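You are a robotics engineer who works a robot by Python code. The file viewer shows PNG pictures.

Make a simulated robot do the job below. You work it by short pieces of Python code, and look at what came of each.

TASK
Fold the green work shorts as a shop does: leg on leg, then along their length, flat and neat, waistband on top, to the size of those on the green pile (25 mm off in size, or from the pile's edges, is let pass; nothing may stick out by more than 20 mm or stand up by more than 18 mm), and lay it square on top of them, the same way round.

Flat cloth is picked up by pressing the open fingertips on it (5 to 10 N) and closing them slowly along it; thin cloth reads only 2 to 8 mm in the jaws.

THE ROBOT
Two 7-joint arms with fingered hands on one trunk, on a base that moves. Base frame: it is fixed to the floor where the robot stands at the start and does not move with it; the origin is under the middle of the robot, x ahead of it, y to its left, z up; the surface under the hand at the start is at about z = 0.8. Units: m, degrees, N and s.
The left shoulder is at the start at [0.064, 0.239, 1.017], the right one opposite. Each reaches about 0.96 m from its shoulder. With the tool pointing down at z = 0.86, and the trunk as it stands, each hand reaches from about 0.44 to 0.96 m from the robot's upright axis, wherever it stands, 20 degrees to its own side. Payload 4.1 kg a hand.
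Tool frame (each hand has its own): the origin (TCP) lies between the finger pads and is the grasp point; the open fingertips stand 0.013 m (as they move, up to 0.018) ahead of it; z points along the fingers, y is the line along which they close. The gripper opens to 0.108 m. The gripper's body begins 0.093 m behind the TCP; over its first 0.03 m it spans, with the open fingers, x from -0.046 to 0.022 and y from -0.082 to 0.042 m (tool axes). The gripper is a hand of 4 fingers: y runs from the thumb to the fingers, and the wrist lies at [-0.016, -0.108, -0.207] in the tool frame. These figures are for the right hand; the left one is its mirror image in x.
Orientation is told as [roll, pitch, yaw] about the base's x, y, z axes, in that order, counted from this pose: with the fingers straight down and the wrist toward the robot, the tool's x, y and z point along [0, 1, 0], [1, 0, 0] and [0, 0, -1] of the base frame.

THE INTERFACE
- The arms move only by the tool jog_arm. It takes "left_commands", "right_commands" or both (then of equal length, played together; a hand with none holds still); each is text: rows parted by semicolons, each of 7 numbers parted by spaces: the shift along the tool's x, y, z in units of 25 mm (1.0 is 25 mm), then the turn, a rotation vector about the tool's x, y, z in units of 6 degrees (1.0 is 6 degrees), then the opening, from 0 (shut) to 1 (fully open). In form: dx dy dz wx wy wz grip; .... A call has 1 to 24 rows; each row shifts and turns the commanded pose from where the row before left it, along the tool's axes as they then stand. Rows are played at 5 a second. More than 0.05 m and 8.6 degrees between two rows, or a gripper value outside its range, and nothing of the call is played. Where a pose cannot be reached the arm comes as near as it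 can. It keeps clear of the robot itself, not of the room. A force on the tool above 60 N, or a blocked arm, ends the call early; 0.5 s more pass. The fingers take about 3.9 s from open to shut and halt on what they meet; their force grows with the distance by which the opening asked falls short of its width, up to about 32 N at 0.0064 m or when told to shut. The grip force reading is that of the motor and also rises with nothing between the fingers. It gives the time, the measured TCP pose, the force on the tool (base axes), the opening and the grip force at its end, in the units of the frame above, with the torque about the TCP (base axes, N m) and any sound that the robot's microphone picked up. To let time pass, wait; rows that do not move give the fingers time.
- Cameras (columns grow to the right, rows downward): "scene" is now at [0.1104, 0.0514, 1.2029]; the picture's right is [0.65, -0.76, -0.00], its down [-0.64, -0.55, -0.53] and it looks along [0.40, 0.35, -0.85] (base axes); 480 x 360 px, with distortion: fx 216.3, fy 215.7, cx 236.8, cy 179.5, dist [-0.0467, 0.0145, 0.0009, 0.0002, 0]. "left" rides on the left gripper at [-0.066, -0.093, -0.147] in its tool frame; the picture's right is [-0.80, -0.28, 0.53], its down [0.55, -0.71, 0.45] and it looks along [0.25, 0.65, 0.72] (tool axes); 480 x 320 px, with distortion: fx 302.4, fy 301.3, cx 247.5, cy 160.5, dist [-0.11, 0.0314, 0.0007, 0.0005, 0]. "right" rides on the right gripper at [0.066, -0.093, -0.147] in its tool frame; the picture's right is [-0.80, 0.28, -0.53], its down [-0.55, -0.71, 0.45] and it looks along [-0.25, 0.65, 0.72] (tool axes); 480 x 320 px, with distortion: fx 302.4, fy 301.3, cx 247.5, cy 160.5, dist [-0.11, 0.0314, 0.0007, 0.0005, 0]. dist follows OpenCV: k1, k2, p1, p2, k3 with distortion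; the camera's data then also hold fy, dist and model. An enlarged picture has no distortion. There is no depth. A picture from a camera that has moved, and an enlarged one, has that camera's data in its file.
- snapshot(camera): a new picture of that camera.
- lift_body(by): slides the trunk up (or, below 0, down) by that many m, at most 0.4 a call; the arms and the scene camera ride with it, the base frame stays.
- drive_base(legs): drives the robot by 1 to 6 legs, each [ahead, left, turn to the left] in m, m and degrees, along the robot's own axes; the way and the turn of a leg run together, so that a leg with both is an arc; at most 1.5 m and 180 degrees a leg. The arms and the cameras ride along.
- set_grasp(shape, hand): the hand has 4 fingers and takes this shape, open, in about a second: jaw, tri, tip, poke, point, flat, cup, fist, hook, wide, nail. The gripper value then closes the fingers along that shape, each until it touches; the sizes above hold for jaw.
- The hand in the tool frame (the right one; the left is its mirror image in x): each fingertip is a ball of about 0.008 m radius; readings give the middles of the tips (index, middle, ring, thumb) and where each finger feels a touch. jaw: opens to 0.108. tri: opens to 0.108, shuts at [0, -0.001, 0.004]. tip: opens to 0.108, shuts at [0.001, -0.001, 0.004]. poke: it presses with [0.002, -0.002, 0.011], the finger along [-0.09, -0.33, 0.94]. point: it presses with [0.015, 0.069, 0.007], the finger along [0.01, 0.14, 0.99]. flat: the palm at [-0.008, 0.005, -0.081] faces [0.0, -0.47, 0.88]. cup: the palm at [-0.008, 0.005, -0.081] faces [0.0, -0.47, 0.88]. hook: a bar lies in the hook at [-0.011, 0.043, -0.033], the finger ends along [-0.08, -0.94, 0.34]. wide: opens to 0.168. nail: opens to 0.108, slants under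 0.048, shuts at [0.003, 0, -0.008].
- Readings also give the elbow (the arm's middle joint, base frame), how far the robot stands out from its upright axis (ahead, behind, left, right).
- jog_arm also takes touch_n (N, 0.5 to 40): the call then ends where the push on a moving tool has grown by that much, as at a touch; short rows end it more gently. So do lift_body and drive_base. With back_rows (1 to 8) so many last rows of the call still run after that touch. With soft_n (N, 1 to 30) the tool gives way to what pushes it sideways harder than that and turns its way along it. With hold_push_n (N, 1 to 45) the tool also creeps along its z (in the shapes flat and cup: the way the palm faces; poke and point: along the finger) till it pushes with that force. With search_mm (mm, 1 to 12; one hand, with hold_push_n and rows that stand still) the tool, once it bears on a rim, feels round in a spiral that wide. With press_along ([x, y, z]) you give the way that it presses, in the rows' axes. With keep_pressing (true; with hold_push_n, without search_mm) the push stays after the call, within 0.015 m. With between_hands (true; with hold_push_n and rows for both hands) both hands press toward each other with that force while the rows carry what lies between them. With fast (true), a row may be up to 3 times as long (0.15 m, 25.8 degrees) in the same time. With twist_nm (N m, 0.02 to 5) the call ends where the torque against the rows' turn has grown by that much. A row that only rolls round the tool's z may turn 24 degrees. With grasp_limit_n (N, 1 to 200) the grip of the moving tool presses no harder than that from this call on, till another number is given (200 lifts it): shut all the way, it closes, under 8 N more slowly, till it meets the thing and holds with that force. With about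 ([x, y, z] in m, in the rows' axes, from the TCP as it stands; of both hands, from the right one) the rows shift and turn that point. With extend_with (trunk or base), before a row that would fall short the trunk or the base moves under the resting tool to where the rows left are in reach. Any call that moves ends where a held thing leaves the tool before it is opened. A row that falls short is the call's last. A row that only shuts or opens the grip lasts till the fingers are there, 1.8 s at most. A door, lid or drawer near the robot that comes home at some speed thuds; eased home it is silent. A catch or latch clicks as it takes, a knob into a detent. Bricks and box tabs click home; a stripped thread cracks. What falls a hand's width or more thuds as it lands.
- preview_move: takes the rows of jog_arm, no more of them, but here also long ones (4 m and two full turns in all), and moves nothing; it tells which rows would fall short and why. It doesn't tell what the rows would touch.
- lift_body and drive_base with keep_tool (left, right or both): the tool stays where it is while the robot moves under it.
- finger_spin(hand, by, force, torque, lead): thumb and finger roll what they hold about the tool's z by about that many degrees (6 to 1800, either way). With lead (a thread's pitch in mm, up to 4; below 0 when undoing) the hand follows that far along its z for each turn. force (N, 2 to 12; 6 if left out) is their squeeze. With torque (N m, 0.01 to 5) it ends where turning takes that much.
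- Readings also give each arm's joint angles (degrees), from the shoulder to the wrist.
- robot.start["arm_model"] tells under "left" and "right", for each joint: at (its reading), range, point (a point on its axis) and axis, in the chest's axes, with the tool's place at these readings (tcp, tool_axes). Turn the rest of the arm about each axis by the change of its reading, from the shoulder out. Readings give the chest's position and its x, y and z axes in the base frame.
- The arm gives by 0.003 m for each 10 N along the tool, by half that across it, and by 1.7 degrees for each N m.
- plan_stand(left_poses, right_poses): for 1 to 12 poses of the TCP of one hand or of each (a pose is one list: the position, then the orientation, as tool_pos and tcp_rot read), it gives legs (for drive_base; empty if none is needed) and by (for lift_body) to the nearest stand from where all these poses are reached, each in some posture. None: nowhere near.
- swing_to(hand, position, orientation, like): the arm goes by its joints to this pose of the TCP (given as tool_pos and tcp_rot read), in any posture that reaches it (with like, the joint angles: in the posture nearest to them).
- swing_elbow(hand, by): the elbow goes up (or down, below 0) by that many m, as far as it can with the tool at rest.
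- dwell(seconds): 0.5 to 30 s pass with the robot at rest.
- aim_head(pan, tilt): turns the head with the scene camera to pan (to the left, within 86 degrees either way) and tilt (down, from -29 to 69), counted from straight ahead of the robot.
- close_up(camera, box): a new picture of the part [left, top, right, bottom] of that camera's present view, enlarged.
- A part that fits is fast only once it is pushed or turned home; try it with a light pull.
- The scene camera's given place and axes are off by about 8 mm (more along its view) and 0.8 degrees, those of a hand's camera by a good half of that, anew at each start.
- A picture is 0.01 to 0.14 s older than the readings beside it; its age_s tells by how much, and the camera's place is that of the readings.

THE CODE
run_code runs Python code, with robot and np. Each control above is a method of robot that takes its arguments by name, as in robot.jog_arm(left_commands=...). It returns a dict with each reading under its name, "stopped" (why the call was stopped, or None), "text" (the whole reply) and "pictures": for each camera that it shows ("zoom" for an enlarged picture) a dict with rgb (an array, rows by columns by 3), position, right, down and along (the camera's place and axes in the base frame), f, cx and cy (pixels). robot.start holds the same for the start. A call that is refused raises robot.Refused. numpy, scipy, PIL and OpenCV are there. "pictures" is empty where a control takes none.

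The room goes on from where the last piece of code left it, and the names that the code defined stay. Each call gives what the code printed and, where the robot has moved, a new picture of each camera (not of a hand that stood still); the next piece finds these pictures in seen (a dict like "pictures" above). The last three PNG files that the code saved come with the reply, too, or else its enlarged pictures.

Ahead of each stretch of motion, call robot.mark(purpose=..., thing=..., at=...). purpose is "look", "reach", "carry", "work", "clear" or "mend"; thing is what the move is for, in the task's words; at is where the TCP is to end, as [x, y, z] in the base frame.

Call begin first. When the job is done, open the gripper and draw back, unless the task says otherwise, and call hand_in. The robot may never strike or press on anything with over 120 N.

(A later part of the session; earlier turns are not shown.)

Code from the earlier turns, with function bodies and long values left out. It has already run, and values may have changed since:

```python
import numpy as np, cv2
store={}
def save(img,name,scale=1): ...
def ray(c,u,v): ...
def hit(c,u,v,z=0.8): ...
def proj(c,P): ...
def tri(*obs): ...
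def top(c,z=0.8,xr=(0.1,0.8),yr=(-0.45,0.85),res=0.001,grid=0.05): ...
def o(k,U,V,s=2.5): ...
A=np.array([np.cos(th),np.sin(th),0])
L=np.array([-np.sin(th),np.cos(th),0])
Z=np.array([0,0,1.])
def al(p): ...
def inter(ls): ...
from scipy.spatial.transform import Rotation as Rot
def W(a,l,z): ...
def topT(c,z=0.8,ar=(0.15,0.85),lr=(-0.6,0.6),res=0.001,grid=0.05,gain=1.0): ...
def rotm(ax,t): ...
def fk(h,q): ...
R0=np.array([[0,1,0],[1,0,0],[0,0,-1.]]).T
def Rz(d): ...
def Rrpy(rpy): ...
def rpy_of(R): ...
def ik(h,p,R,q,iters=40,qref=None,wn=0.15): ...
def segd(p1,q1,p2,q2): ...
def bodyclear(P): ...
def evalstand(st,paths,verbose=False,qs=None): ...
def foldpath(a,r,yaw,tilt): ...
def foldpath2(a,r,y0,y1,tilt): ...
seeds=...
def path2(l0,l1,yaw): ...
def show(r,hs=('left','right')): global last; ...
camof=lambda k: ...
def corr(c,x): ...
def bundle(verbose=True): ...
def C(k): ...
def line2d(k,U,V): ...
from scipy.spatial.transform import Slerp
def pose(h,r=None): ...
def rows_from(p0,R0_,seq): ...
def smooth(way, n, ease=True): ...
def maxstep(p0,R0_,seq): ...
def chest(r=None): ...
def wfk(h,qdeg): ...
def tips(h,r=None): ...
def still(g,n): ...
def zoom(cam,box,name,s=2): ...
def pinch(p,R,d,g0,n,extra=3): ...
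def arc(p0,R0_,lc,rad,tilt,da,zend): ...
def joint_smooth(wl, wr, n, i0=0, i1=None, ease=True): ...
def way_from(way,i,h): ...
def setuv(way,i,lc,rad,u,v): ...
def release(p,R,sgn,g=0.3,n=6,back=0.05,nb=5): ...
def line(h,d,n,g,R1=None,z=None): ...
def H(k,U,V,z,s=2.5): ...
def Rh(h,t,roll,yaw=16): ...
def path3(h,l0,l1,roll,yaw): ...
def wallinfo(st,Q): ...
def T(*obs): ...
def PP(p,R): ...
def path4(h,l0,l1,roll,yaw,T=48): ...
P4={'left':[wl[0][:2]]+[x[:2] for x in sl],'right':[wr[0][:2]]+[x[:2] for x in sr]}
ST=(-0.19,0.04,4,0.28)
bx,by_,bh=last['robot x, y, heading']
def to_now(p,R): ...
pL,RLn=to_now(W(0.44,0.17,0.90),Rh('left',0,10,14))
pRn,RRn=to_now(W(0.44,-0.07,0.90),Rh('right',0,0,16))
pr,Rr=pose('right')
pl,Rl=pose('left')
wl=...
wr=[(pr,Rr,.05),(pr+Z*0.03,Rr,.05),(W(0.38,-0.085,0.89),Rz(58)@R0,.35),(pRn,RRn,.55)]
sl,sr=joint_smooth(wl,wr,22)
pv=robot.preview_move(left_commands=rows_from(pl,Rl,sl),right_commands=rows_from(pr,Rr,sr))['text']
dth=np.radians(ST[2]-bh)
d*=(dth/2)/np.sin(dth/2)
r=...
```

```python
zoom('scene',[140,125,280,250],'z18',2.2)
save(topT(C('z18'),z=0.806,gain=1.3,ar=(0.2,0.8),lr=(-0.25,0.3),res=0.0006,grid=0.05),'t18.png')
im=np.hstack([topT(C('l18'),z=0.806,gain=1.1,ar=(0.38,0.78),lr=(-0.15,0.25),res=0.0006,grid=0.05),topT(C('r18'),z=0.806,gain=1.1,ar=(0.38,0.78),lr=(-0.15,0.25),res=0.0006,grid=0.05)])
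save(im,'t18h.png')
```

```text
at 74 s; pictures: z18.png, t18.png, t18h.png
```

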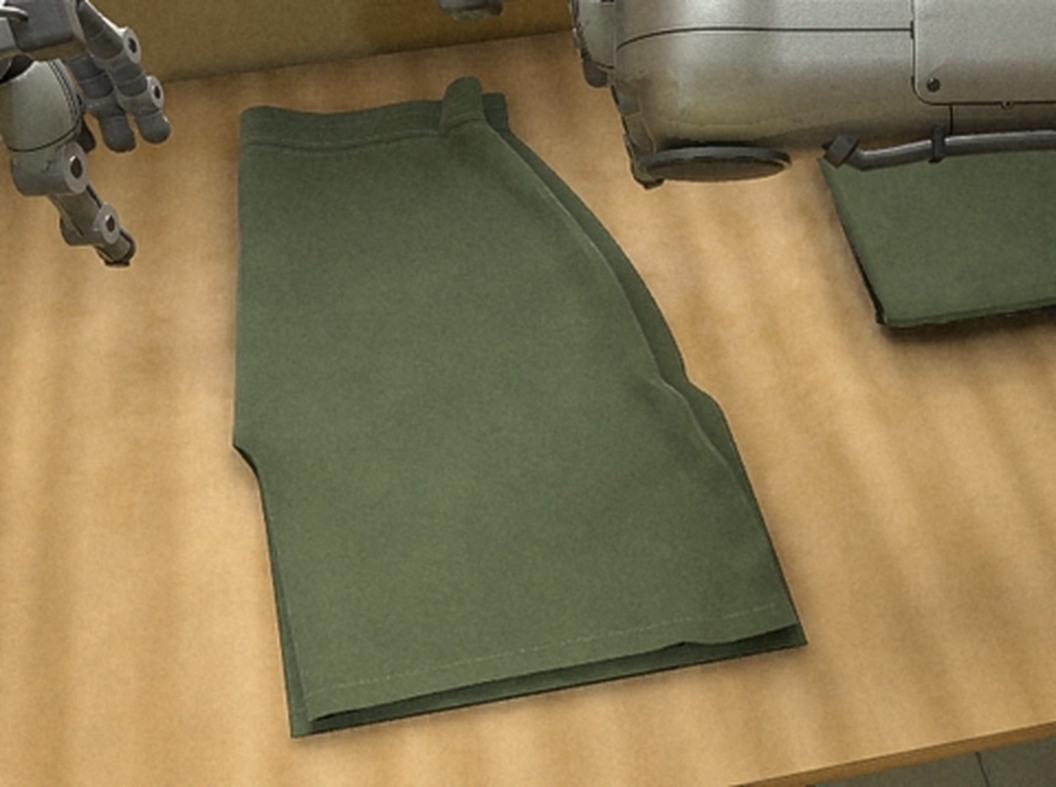

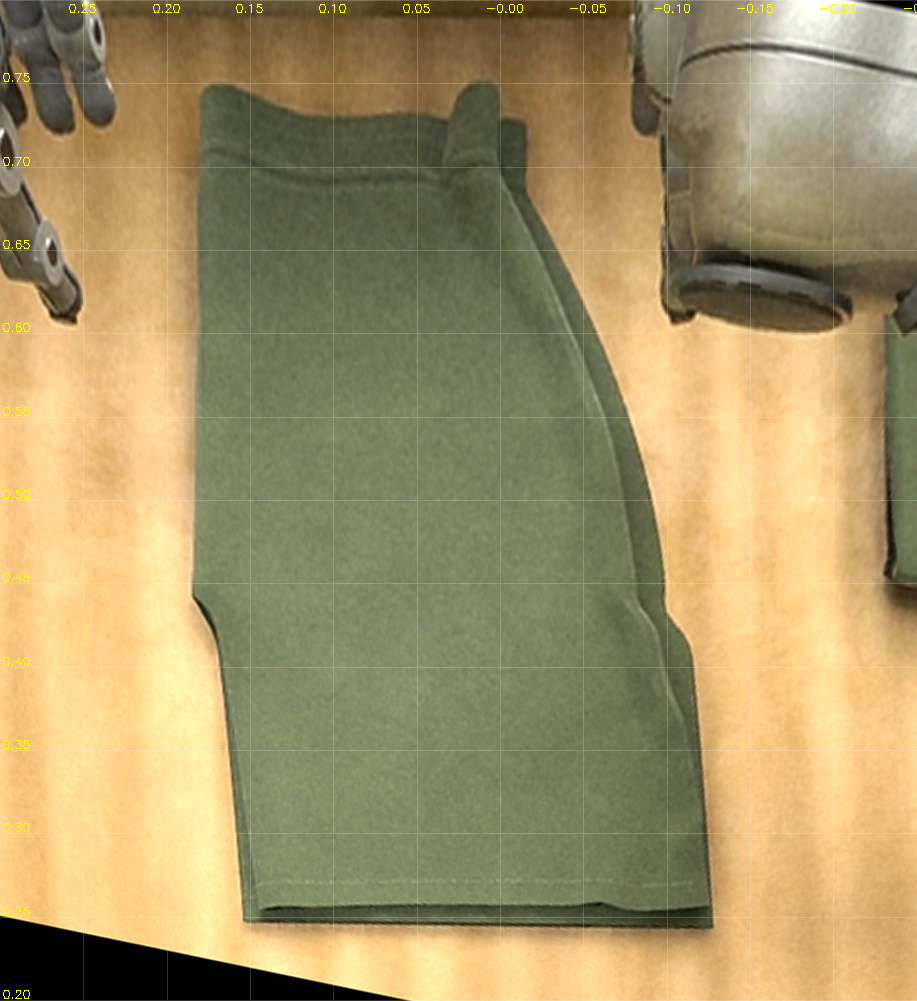

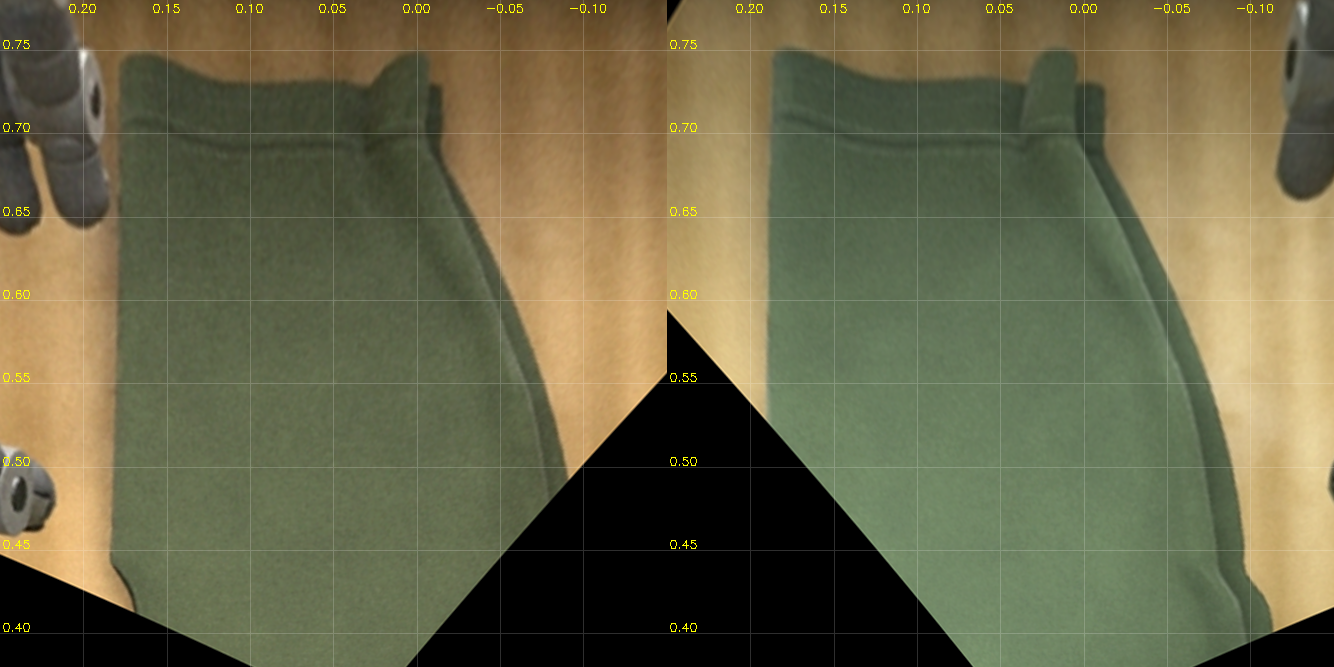

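```python
print('lower NR',T(('zp1',909,420,2.2),('zp3',1028,622)),H('zp3',1028,622,0.81),H('zp1',909,420,0.81,2.2))
zoom('right',[330,200,430,320],'rz18',1.5)
im=np.hstack([topT(C('zp1'),z=0.826,gain=1.5,ar=(0.4,0.76),lr=(-0.58,-0.18),res=0.0006,grid=0.05),topT(C('zp3'),z=0.826,gain=1.5,ar=(0.4,0.76),lr=(-0.58,-0.18),res=0.0006,grid=0.05)])
save(im,'tp.png')
RLc=Rh('left',0,9,14.5);RRc=Rh('right',0,0,15.5)
pr,Rr=pose('right');pl,Rl=pose('left')
G2=0.46
wl=[(pl,Rl,.55),(W(0.452,0.152,0.90),RLc,G2),(W(0.456,0.148,0.834),RLc,G2)]
wr=[(pr,Rr,.55),(W(0.451,-0.05,0.90),RRc,G2),(W(0.454,-0.047,0.834),RRc,G2)]
sl,sr=joint_smooth(wl,wr,12);print(maxstep(pl,Rl,sl),maxstep(pr,Rr,sr))
pv=robot.preview_move(left_commands=rows_from(pl,Rl,sl),right_commands=rows_from(pr,Rr,sr))['text'];print(pv)
```

```text
lower NR (array([ 0.4369, -0.4991,  0.8138]), array([0.0004, 0.0004])) [ 0.4398 -0.5047  0.81  ] [ 0.4395 -0.5028  0.81  ]
(np.float64(0.022174699280569234), np.float64(0.1981453365657587)) (np.float64(0.02192488228150787), np.float64(0.1728612846363369))
every row is in reach
left fingertips at the last pose, as now bent (base frame): [[0.435, 0.268, 0.832], [0.431, 0.285, 0.829], [0.427, 0.304, 0.83], [0.36, 0.262, 0.83]]
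right fingertips at the last pose, as now bent (base frame): [[0.483, 0.099, 0.83], [0.488, 0.08, 0.83], [0.494, 0.063, 0.834], [0.415, 0.066, 0.831]]
at 74 s; pictures: scene, rz18.png, tp.png
```

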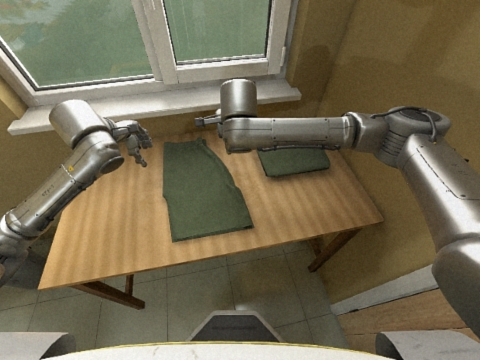

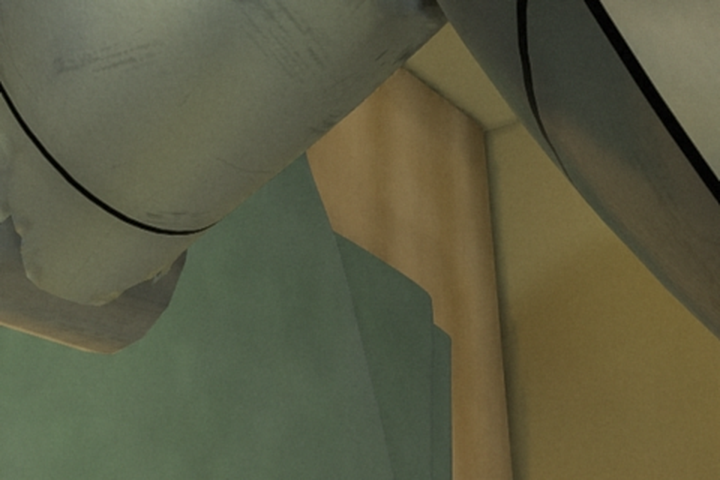

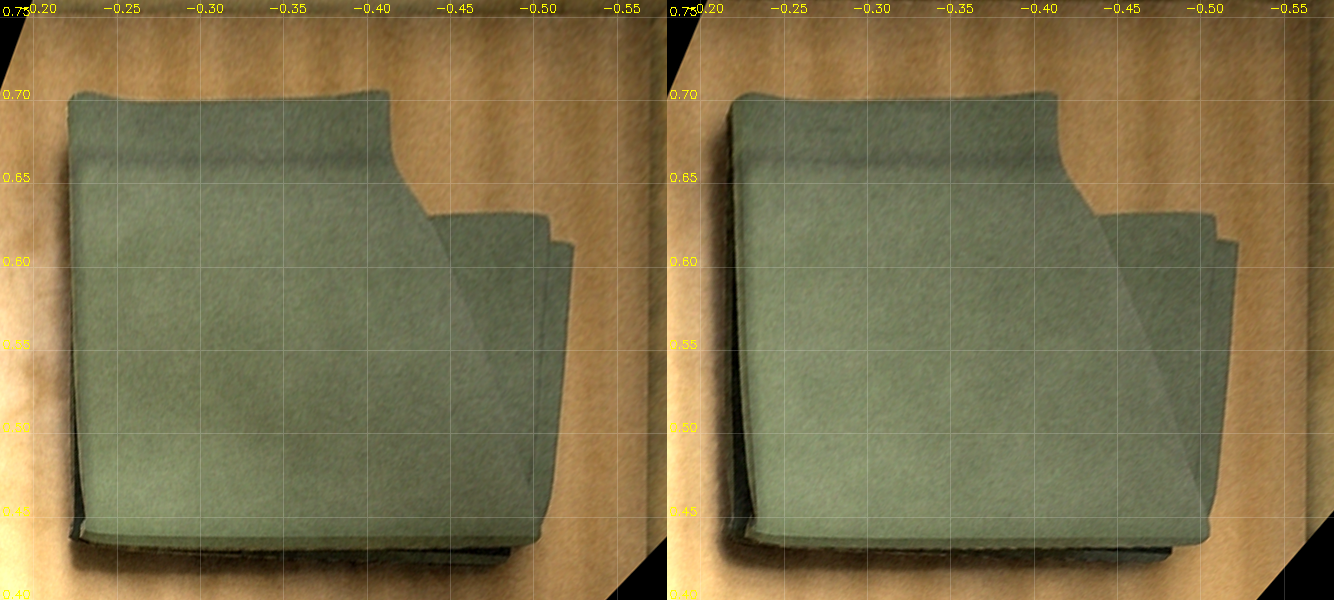

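```python
robot.mark(purpose='reach',thing='the shorts at the line of the cross fold',at=list(W(0.454,-0.047,0.818)))
r=robot.jog_arm(left_commands=rows_from(pl,Rl,sl),right_commands=rows_from(pr,Rr,sr));show(r)
if not r['stopped']:
    r=robot.jog_arm(left_commands=still(G2,9),right_commands=still(G2,9),hold_push_n=8,grasp_limit_n=16);show(r)
    print([al(t).round(4) for t in tips('left')],[al(t).round(4) for t in tips('right')])
    zoom('right',[150,100,350,320],'rz19');zoom('left',[150,100,350,320],'lz19')
```

```text
t 76.3 stopped None base [-0.1943, -0.0191, 4.8] chest [-0.1866, -0.0176, 1.2949]
  left alz [0.4558 0.1486 0.8334] rpy [-9.0, -0.3, 14.5] F [-2.1, 1.4, 0.1] w 0.0507 gf 0.0 
     q [15.9, 36.0, -36.3, 107.7, 11.5, -68.6, 61.2] elb [0.096 0.428 0.995]
  right alz [ 0.4543 -0.0475  0.8335] rpy [-0.2, 0.0, 15.6] F [-0.6, -0.1, 1.1] w 0.0499 gf 0.0 
     q [57.4, 22.0, -84.7, 88.3, 21.3, -65.6, 84.0] elb [ 0.157 -0.339  1.11 ]
t 78.5 stopped None base [-0.1943, -0.0191, 4.8] chest [-0.1887, -0.0184, 1.295]
  left alz [0.4562 0.1448 0.8179] rpy [-8.8, -0.8, 14.5] F [-2.4, 2.3, 8.1] w 0.0484 gf 0.1 
     q [15.5, 34.6, -37.1, 105.0, 9.5, -66.4, 61.2] elb [0.093 0.421 0.989]
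  right alz [ 0.4544 -0.0469  0.8168] rpy [-0.2, -0.3, 15.7] F [0.8, -0.4, 7.2] w 0.0499 gf 0.1 
     q [56.1, 20.8, -85.1, 85.5, 19.7, -63.6, 84.0] elb [ 0.152 -0.334  1.1  ]
[array([0.4887, 0.134 , 0.8159]), array([0.4892, 0.1534, 0.8129]), array([0.4902, 0.1708, 0.8148]), array([0.4239, 0.1485, 0.8142])] [array([ 0.4865, -0.0379,  0.8125]), array([ 0.4875, -0.0569,  0.8135]), array([ 0.4872, -0.0747,  0.8168]), array([ 0.4211, -0.0503,  0.814 ])]
at 79 s; pictures: scene, right, left, rz19.png, lz19.png
```

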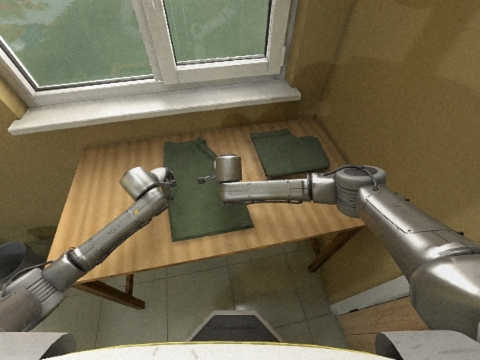

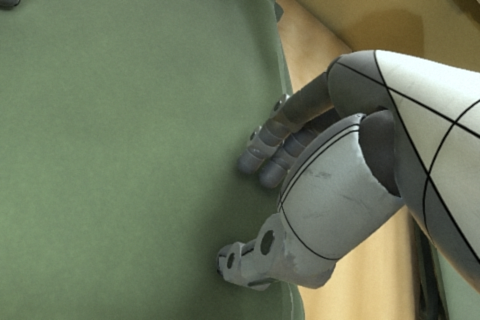

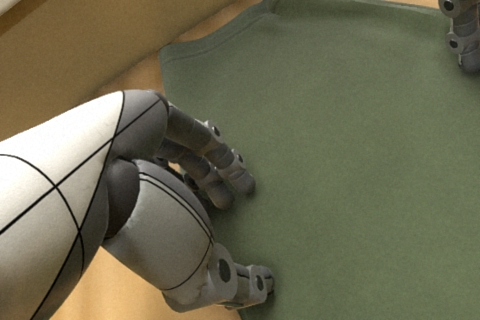

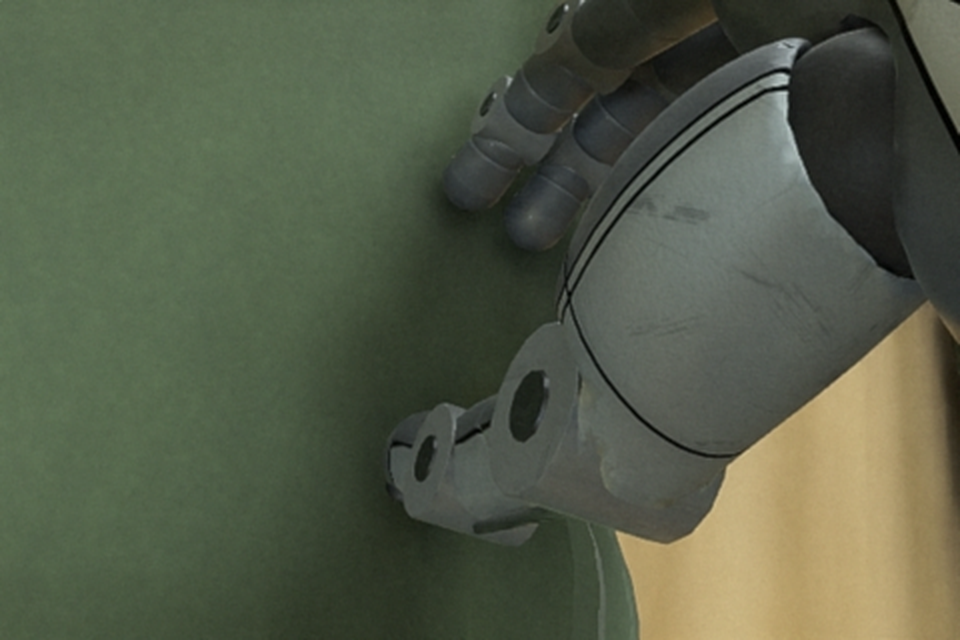

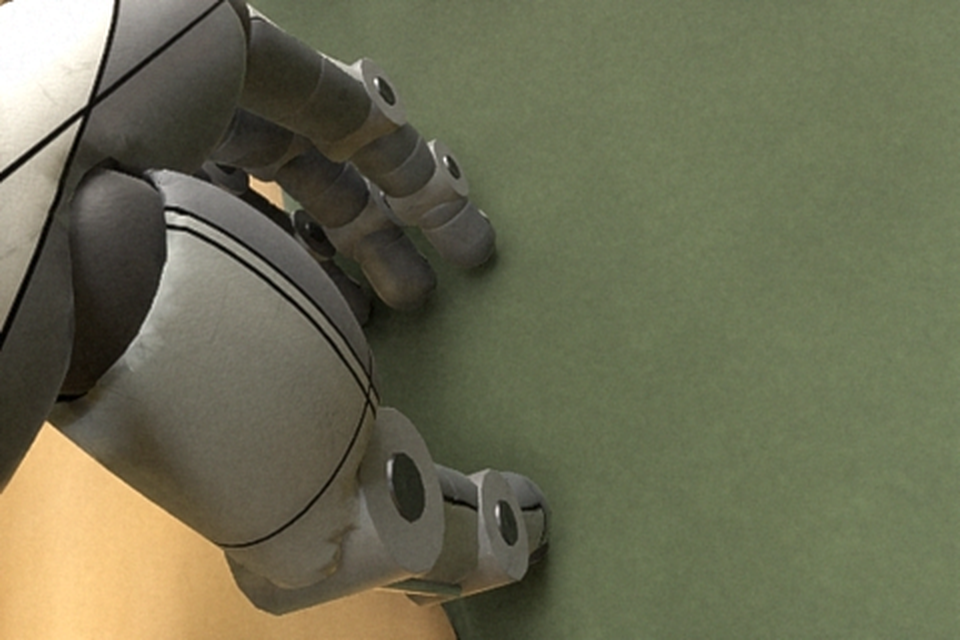

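```python
def pinch2(h,n=14):
    p,R=pose(h);R1=rotm(L,np.radians(-1.5))@R;Rm=rotm(L,np.radians(-0.75))@R
    seq=[(p,Rm,G2),(p,R1,G2),(p,R1,G2)]+[(p,R1,G2*(1-(i+1)/n)) for i in range(n)]+[(p,R1,0)]*3
    return rows_from(p,R,seq)
r=robot.jog_arm(left_commands=pinch2('left'),right_commands=pinch2('right'),hold_push_n=8,grasp_limit_n=16);show(r)
print([al(t).round(4) for t in tips('left')],[al(t).round(4) for t in tips('right')])
zoom('right',[130,100,380,320],'rz20');zoom('left',[130,100,380,320],'lz20');zoom('scene',[140,125,280,250],'z20',2.2)
```

```text
t 84.8 stopped None base [-0.1943, -0.0191, 4.8] chest [-0.1886, -0.0185, 1.295]
  left alz [0.4576 0.1443 0.8157] rpy [-8.6, -2.4, 14.3] F [1.7, 1.7, 8.7] w 0.0055 gf 16.3 
     q [14.9, 34.2, -37.2, 104.6, 7.3, -64.9, 61.4] elb [0.088 0.419 0.987]
  right alz [ 0.455  -0.0465  0.8158] rpy [-0.1, -1.8, 15.2] F [1.3, -0.7, 9.1] w 0.0137 gf 16.0 
     q [55.2, 20.7, -84.9, 85.4, 17.1, -63.7, 85.2] elb [ 0.149 -0.334  1.095]
[array([0.4669, 0.1348, 0.8132]), array([0.466 , 0.1534, 0.8126]), array([0.4736, 0.1706, 0.8136]), array([0.4583, 0.1414, 0.816 ])] [array([ 0.4682, -0.0385,  0.812 ]), array([ 0.4699, -0.0571,  0.8137]), array([ 0.4662, -0.0738,  0.8151]), array([ 0.4481, -0.0444,  0.8152])]
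at 85 s; pictures: scene, right, left, rz20.png, lz20.png, z20.png
```

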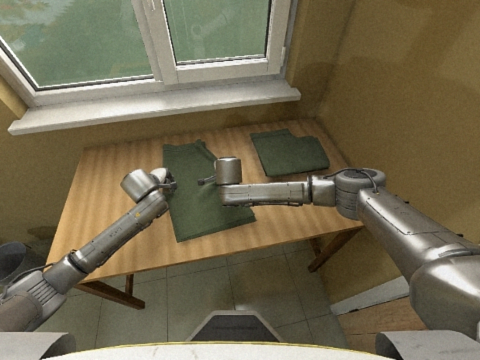

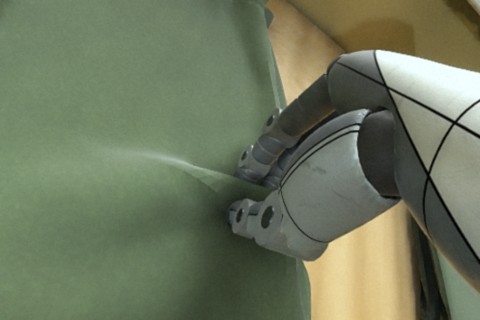

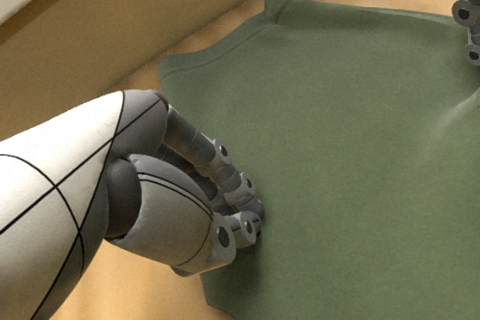

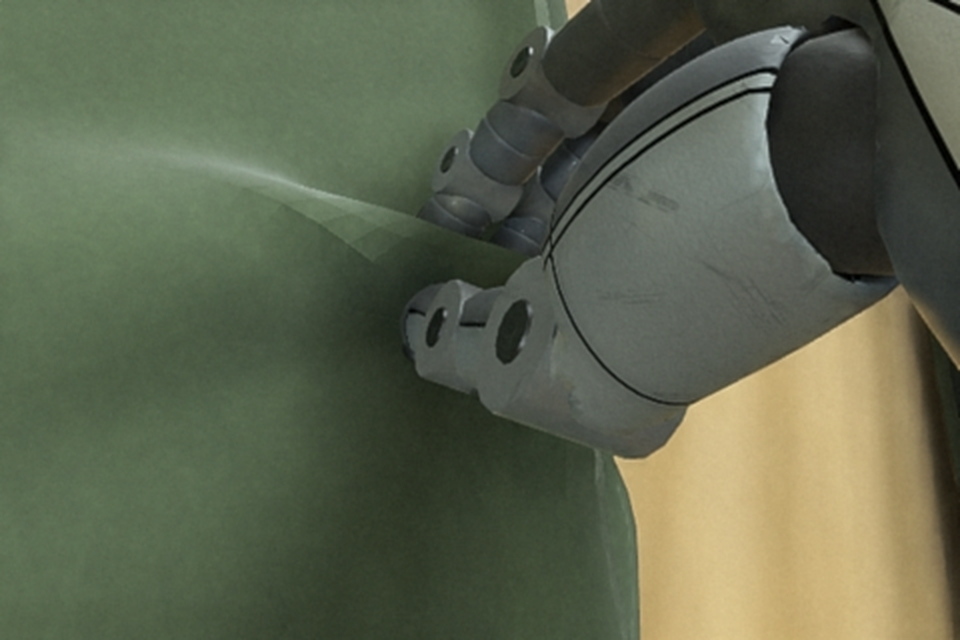

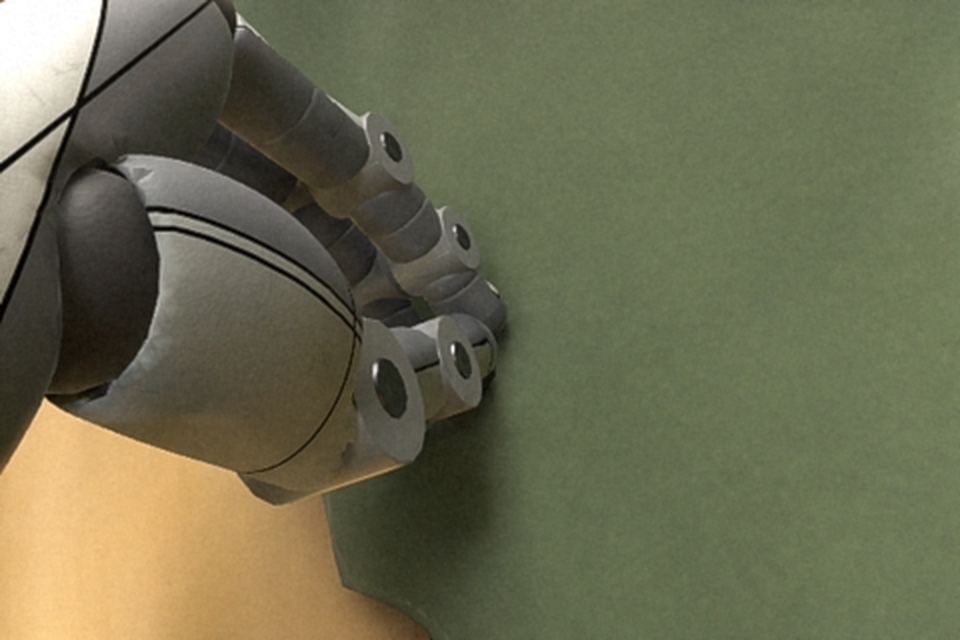

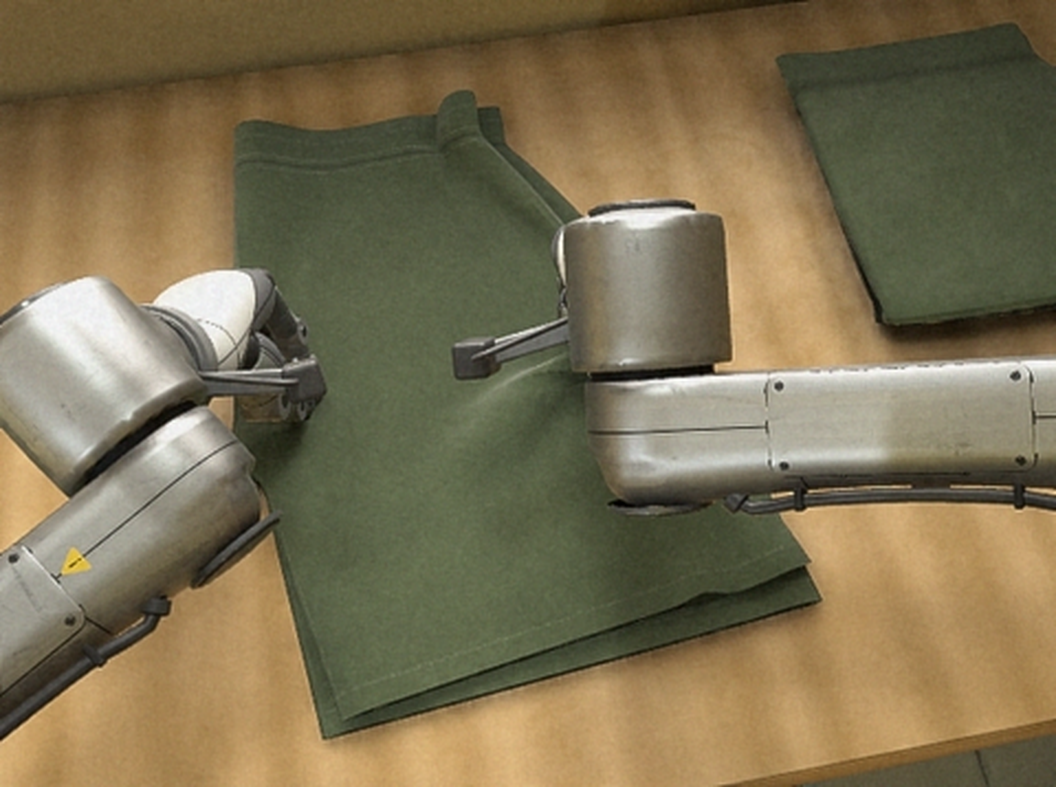

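```python
save(topT(C('z20'),z=0.806,gain=1.3,ar=(0.2,0.8),lr=(-0.25,0.3),res=0.0006,grid=0.05),'t20.png')
store['l20']=seen['left'];store['r20']=seen['right']
im=np.hstack([topT(C('l20'),z=0.806,gain=1.1,ar=(0.36,0.76),lr=(-0.15,0.25),res=0.0006,grid=0.05),topT(C('r20'),z=0.806,gain=1.1,ar=(0.36,0.76),lr=(-0.15,0.25),res=0.0006,grid=0.05)])
save(im,'t20h.png')
print(last['text'])
```

```text
time_s: 84.8
left_tool_pos: [0.4001, 0.2648, 0.8157]
left_tcp_rot: [-8.6, -2.4, 14.3]
left_ft_force: [1.7, 1.7, 8.7]
left_mean force: [0.55, 1.79, 7.52]
left_wrist_torque: [0.07, -0.05, -0.1]
left_gripper_width: 0.0055
left_finger_force: 16.3
left_shape: jaw
left_fingertips: [[-0.0086, 0.0095, 0.0042], [0.0098, 0.008, 0.002], [0.0269, 0.0151, -0.0013], [-0.0028, 0.0008, 0.0002]]
left_joint angles: [14.9, 34.2, -37.2, 104.6, 7.3, -64.9, 61.4]
left_elbow: [-0.031, 0.427, 0.987]
right_tool_pos: [0.4502, 0.0807, 0.8158]
right_tcp_rot: [-0.1, -1.8, 15.2]
right_ft_force: [1.3, -0.7, 9.1]
right_mean force: [1.22, 0.07, 7.68]
right_wrist_torque: [0.01, -0.25, -0.1]
right_gripper_width: 0.0137
right_finger_force: 16.0
right_shape: jaw
right_fingertips: [[0.0082, 0.013, 0.0042], [-0.0104, 0.015, 0.0026], [-0.0271, 0.0115, 0.0011], [0.002, -0.0069, 0.0004]]
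right_joint angles: [55.2, 20.7, -84.9, 85.4, 17.1, -63.7, 85.2]
right_elbow: [0.235, -0.28, 1.095]
left joints allow a turn about the tool's z of: [60.0, -50.0]
right joints allow a turn about the tool's z of: [50.0, -60.0]
trunk travel left (down, up): [-0.802, 0.138]
robot x, y, heading: [-0.1943, -0.0191, 4.8]
stands out: [0.71, 0.29, 0.52, 0.36]
chest position: [-0.1886, -0.0185, 1.295]
chest axes: [[0.9969, 0.0787, -0.0023], [-0.0787, 0.9969, -0.0005], [0.0023, 0.0007, 1.0]]
head pan, tilt: [0.1, 52.0]
at 85 s; pictures: t20.png, t20h.png
```

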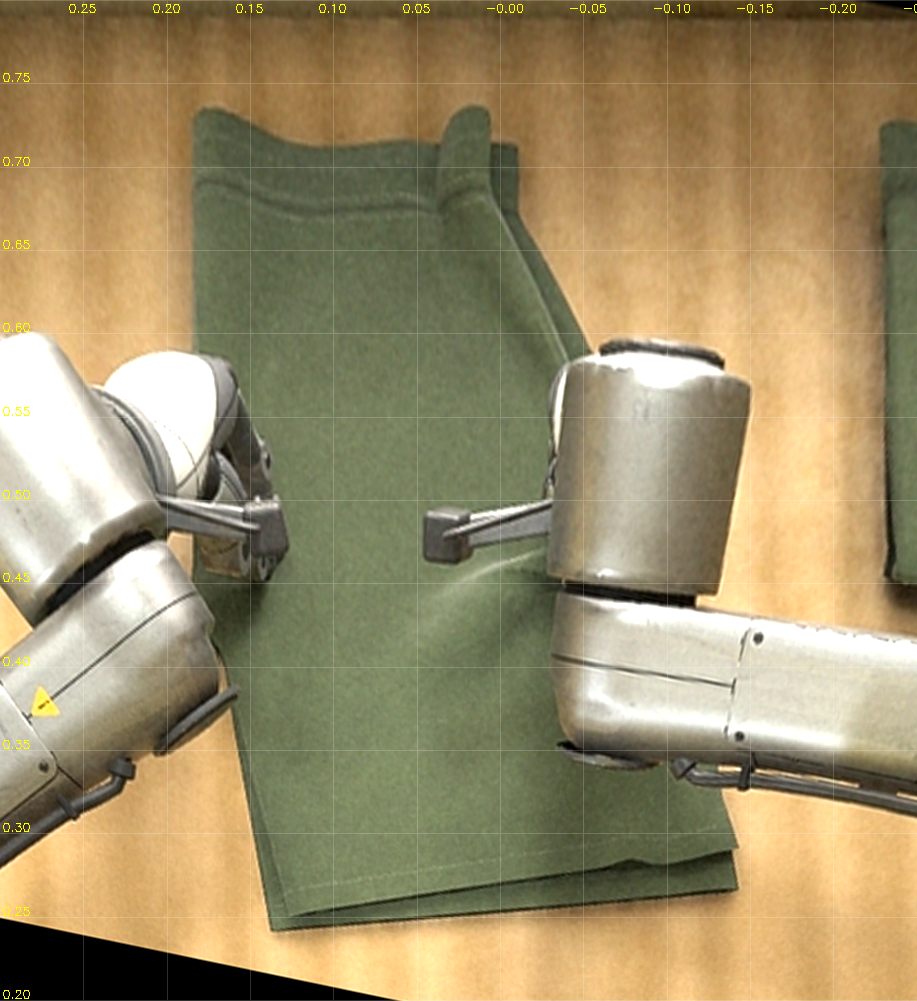

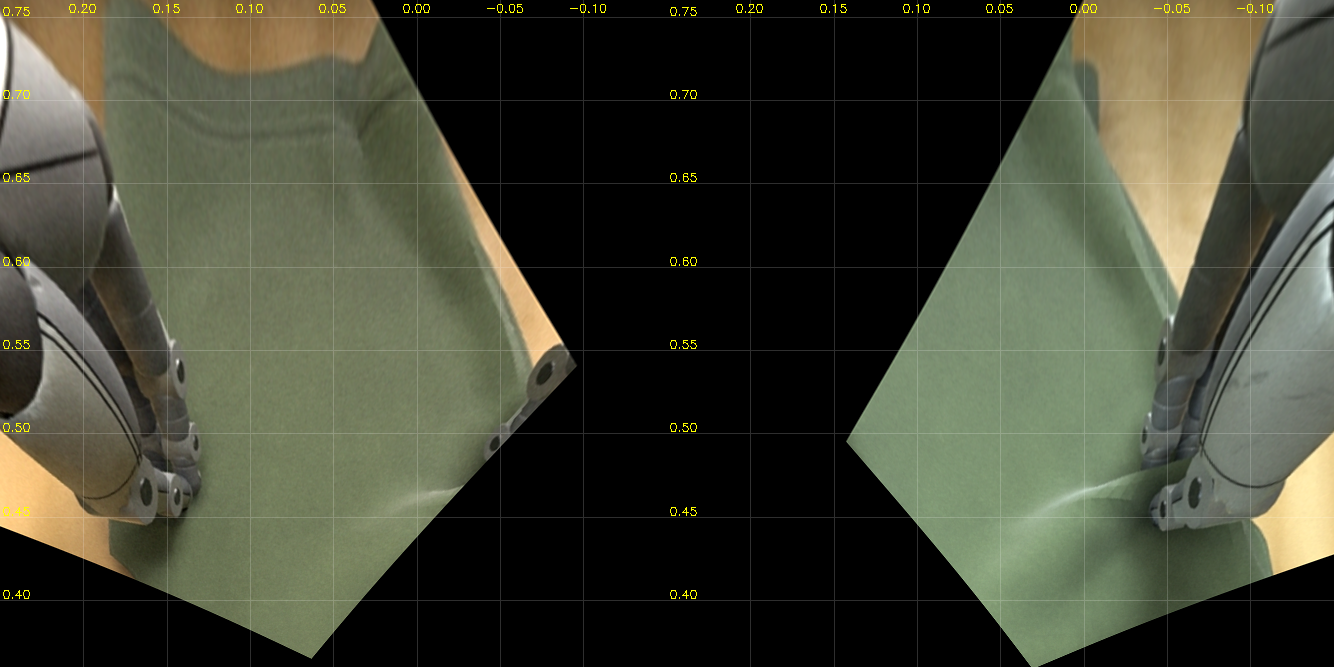

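```python
pl,Rl=pose('left')
RLd=Rh('left',3.5,3,15)
seq=smooth([(pl,Rl,0),(pl+Z*0.016,Rl,0.0)],3)+smooth([(pl+Z*0.016,Rl,0.0),(W(0.437,0.138,0.832),RLd,G2)],9,ease=False)+[(W(0.437,0.138,0.828),RLd,G2),(W(0.437,0.138,0.825),RLd,G2)]
robot.mark(purpose='mend',thing='the shorts at the line of the cross fold: left pinch missed',at=list(W(0.437,0.138,0.817)))
r=robot.jog_arm(left_commands=rows_from(pl,Rl,seq),grasp_limit_n=16);show(r);print(r['left_wrist_torque'])
r=robot.jog_arm(left_commands=still(G2,8),hold_push_n=10);show(r);print(r['left_wrist_torque'],r['left_fingertips'])
print([al(t).round(4) for t in tips('left')])
zoom('left',[130,100,380,320],'lz21')
```

```text
t 88.2 stopped None base [-0.1943, -0.0191, 4.8] chest [-0.1882, -0.0181, 1.2949]
  left alz [0.435  0.1383 0.8215] rpy [-3.3, -2.8, 15.2] F [1.5, 0.1, 1.6] w 0.048 gf 0.1 
     q [14.4, 32.6, -39.7, 108.1, 1.2, -72.7, 62.5] elb [0.083 0.41  0.979]
  right alz [ 0.4548 -0.0464  0.8164] rpy [0.0, -1.8, 15.3] F [1.0, 0.2, 10.9] w 0.0094 gf 15.7 
     q [55.2, 20.8, -84.9, 85.7, 17.1, -63.7, 85.2] elb [ 0.149 -0.334  1.095]
[0.02, 0.23, -0.12]
t 90.3 stopped None base [-0.1943, -0.0191, 4.8] chest [-0.1892, -0.0182, 1.2949]
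  left alz [0.4352 0.1377 0.8172] rpy [-3.2, -2.6, 15.1] F [-0.3, 1.7, 9.3] w 0.0499 gf 0.1 
     q [14.5, 32.3, -39.8, 107.2, 1.3, -72.2, 62.3] elb [0.083 0.409 0.979]
  right alz [ 0.4546 -0.0463  0.8165] rpy [0.0, -1.9, 15.3] F [1.6, 0.7, 10.1] w 0.0094 gf 16.0 
     q [55.2, 20.8, -84.9, 85.5, 17.1, -63.6, 85.2] elb [ 0.149 -0.334  1.095]
[0.02, 0.51, -0.07] [[-0.0086, 0.0313, 0.0042], [0.0104, 0.0335, 0.0048], [0.0268, 0.0333, -0.0003], [0.0032, -0.0321, 0.0036]]
[array([0.4665, 0.1284, 0.8149]), array([0.4691, 0.1473, 0.8134]), array([0.4689, 0.1639, 0.8175]), array([0.4034, 0.1412, 0.812 ])]
at 90 s; pictures: scene, right, left, lz21.png
```

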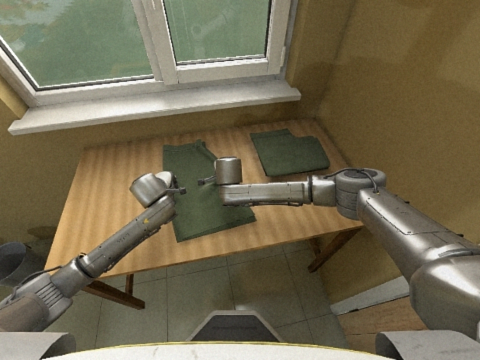

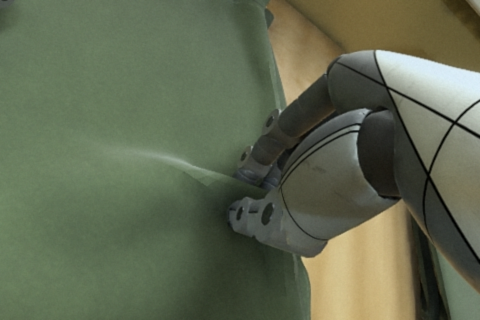

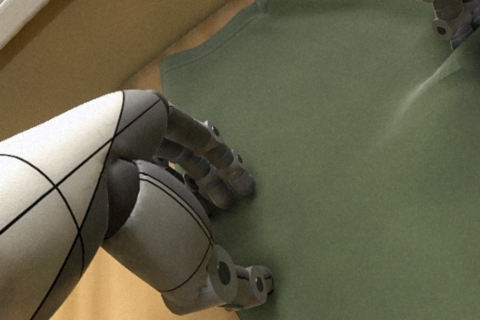

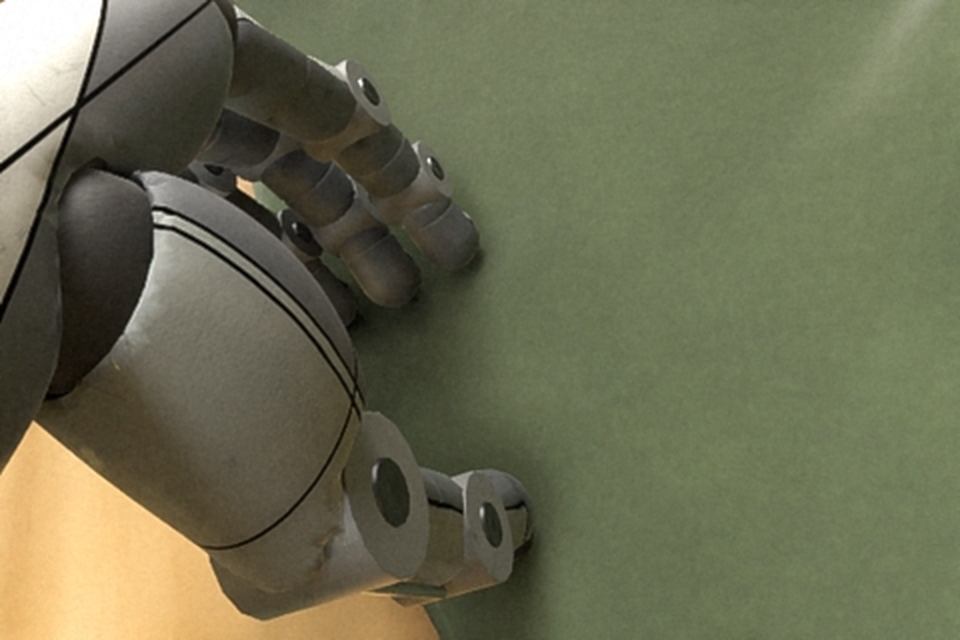

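```python
def rowt(h,d,rv,g):
    p,R=pose(h);dd=R.T@d/0.025;w=R.T@rv/6
    return ' '.join('%.4f'%x for x in list(dd)+list(w))+' %.4f'%g
z3=np.zeros(3)
rows=[rowt('left',z3,L*0.55,G2),rowt('left',z3,L*0.55,G2),still(G2,1)]+[rowt('left',A*0.0017,z3,G2-0.032*i) for i in range(1,5)]+[still(G2-0.128,2)]
r=robot.jog_arm(left_commands='; '.join(rows),hold_push_n=10);show(r,['left']);print(r['left_wrist_torque'],r['left_fingertips'])
print([al(t).round(4) for t in tips('left')])
zoom('left',[130,100,380,320],'lz22')
```

```text
t 92.6 stopped None base [-0.1943, -0.0191, 4.8] chest [-0.189, -0.0185, 1.295]
  left alz [0.4435 0.1371 0.8156] rpy [-3.2, -2.3, 15.0] F [1.7, 0.0, 11.7] w 0.0246 gf 1.2 
     q [15.4, 32.1, -39.6, 105.7, 2.2, -71.6, 61.8] elb [0.089 0.406 0.98 ]
[0.04, 0.12, -0.15] [[-0.0074, 0.0169, 0.004], [0.0085, 0.0203, 0.0031], [0.0277, 0.0155, -0.0008], [0.0, -0.0146, 0.002]]
[array([0.4604, 0.1292, 0.8127]), array([0.464 , 0.145 , 0.8128]), array([0.4595, 0.1645, 0.8155]), array([0.429 , 0.1372, 0.813 ])]
at 93 s; pictures: scene, left, lz22.png
```

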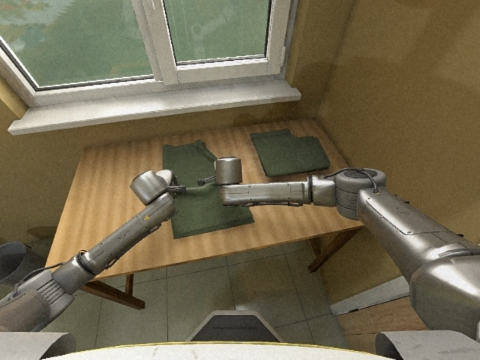

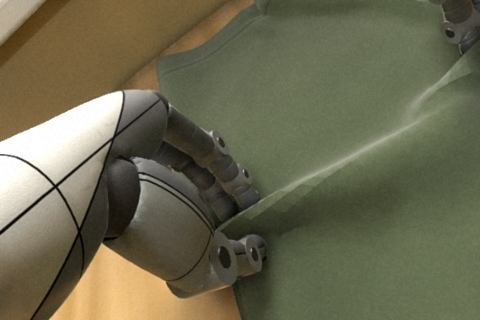

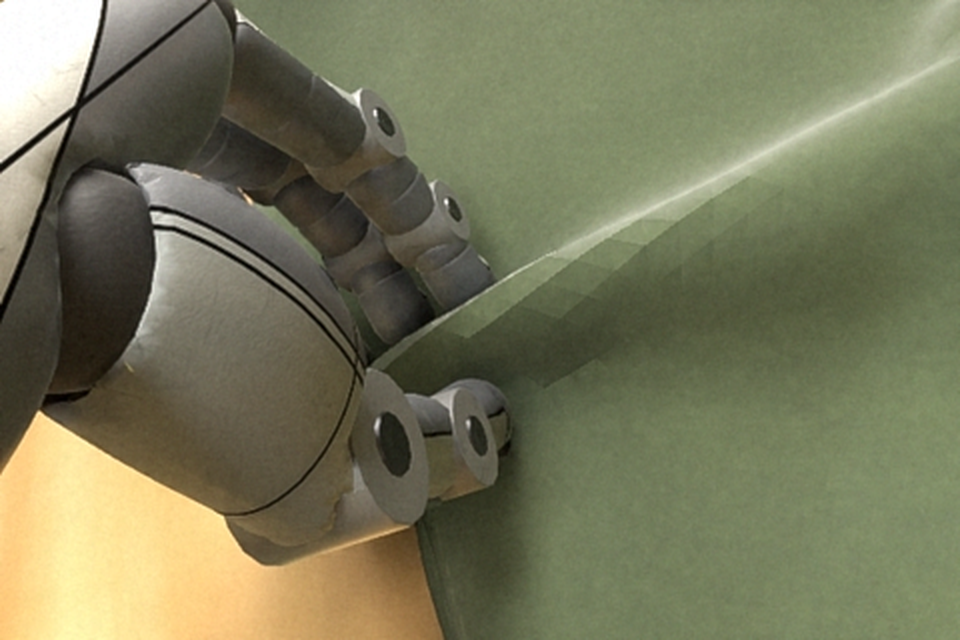

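```python
rows=[rowt('left',A*0.002,-L*0.15,0.24*(1-i/7)) for i in range(1,8)]+[still(0,3)]
r=robot.jog_arm(left_commands='; '.join(rows),hold_push_n=9);show(r);print(r['left_wrist_torque'],r['left_fingertips'])
print([al(t).round(4) for t in tips('left')],[al(t).round(4) for t in tips('right')])
zoom('left',[130,100,380,320],'lz23');zoom('scene',[140,125,280,250],'z23',2.2)
save(topT(C('z23'),z=0.806,gain=1.3,ar=(0.2,0.8),lr=(-0.25,0.3),res=0.0006,grid=0.05),'t23.png')
```

```text
t 95.3 stopped None base [-0.1943, -0.0191, 4.8] chest [-0.1894, -0.0186, 1.295]
  left alz [0.4555 0.136  0.8163] rpy [-3.4, -3.1, 15.1] F [-4.2, -1.5, 9.2] w 0.0101 gf 16.1 
     q [16.3, 31.7, -39.2, 103.9, 2.1, -70.2, 61.6] elb [0.094 0.402 0.981]
  right alz [ 0.4545 -0.0464  0.8165] rpy [0.0, -1.9, 15.3] F [2.0, 1.4, 9.6] w 0.0094 gf 15.8 
     q [55.2, 20.8, -84.9, 85.5, 17.1, -63.6, 85.2] elb [ 0.149 -0.334  1.095]
[-0.02, -0.01, -0.04] [[-0.0083, 0.0097, 0.003], [0.0101, 0.0122, 0.0035], [0.0275, 0.0085, 0.0002], [-0.0014, -0.0083, 0.0013]]
[array([0.4652, 0.1274, 0.8143]), array([0.4681, 0.1457, 0.8129]), array([0.4646, 0.1633, 0.8149]), array([0.4473, 0.1347, 0.8146])] [array([ 0.4681, -0.0366,  0.8137]), array([ 0.4683, -0.057 ,  0.8137]), array([ 0.4631, -0.0731,  0.8151]), array([ 0.449 , -0.0447,  0.8145])]
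at 95 s; pictures: scene, left, lz23.png, z23.png, t23.png
```

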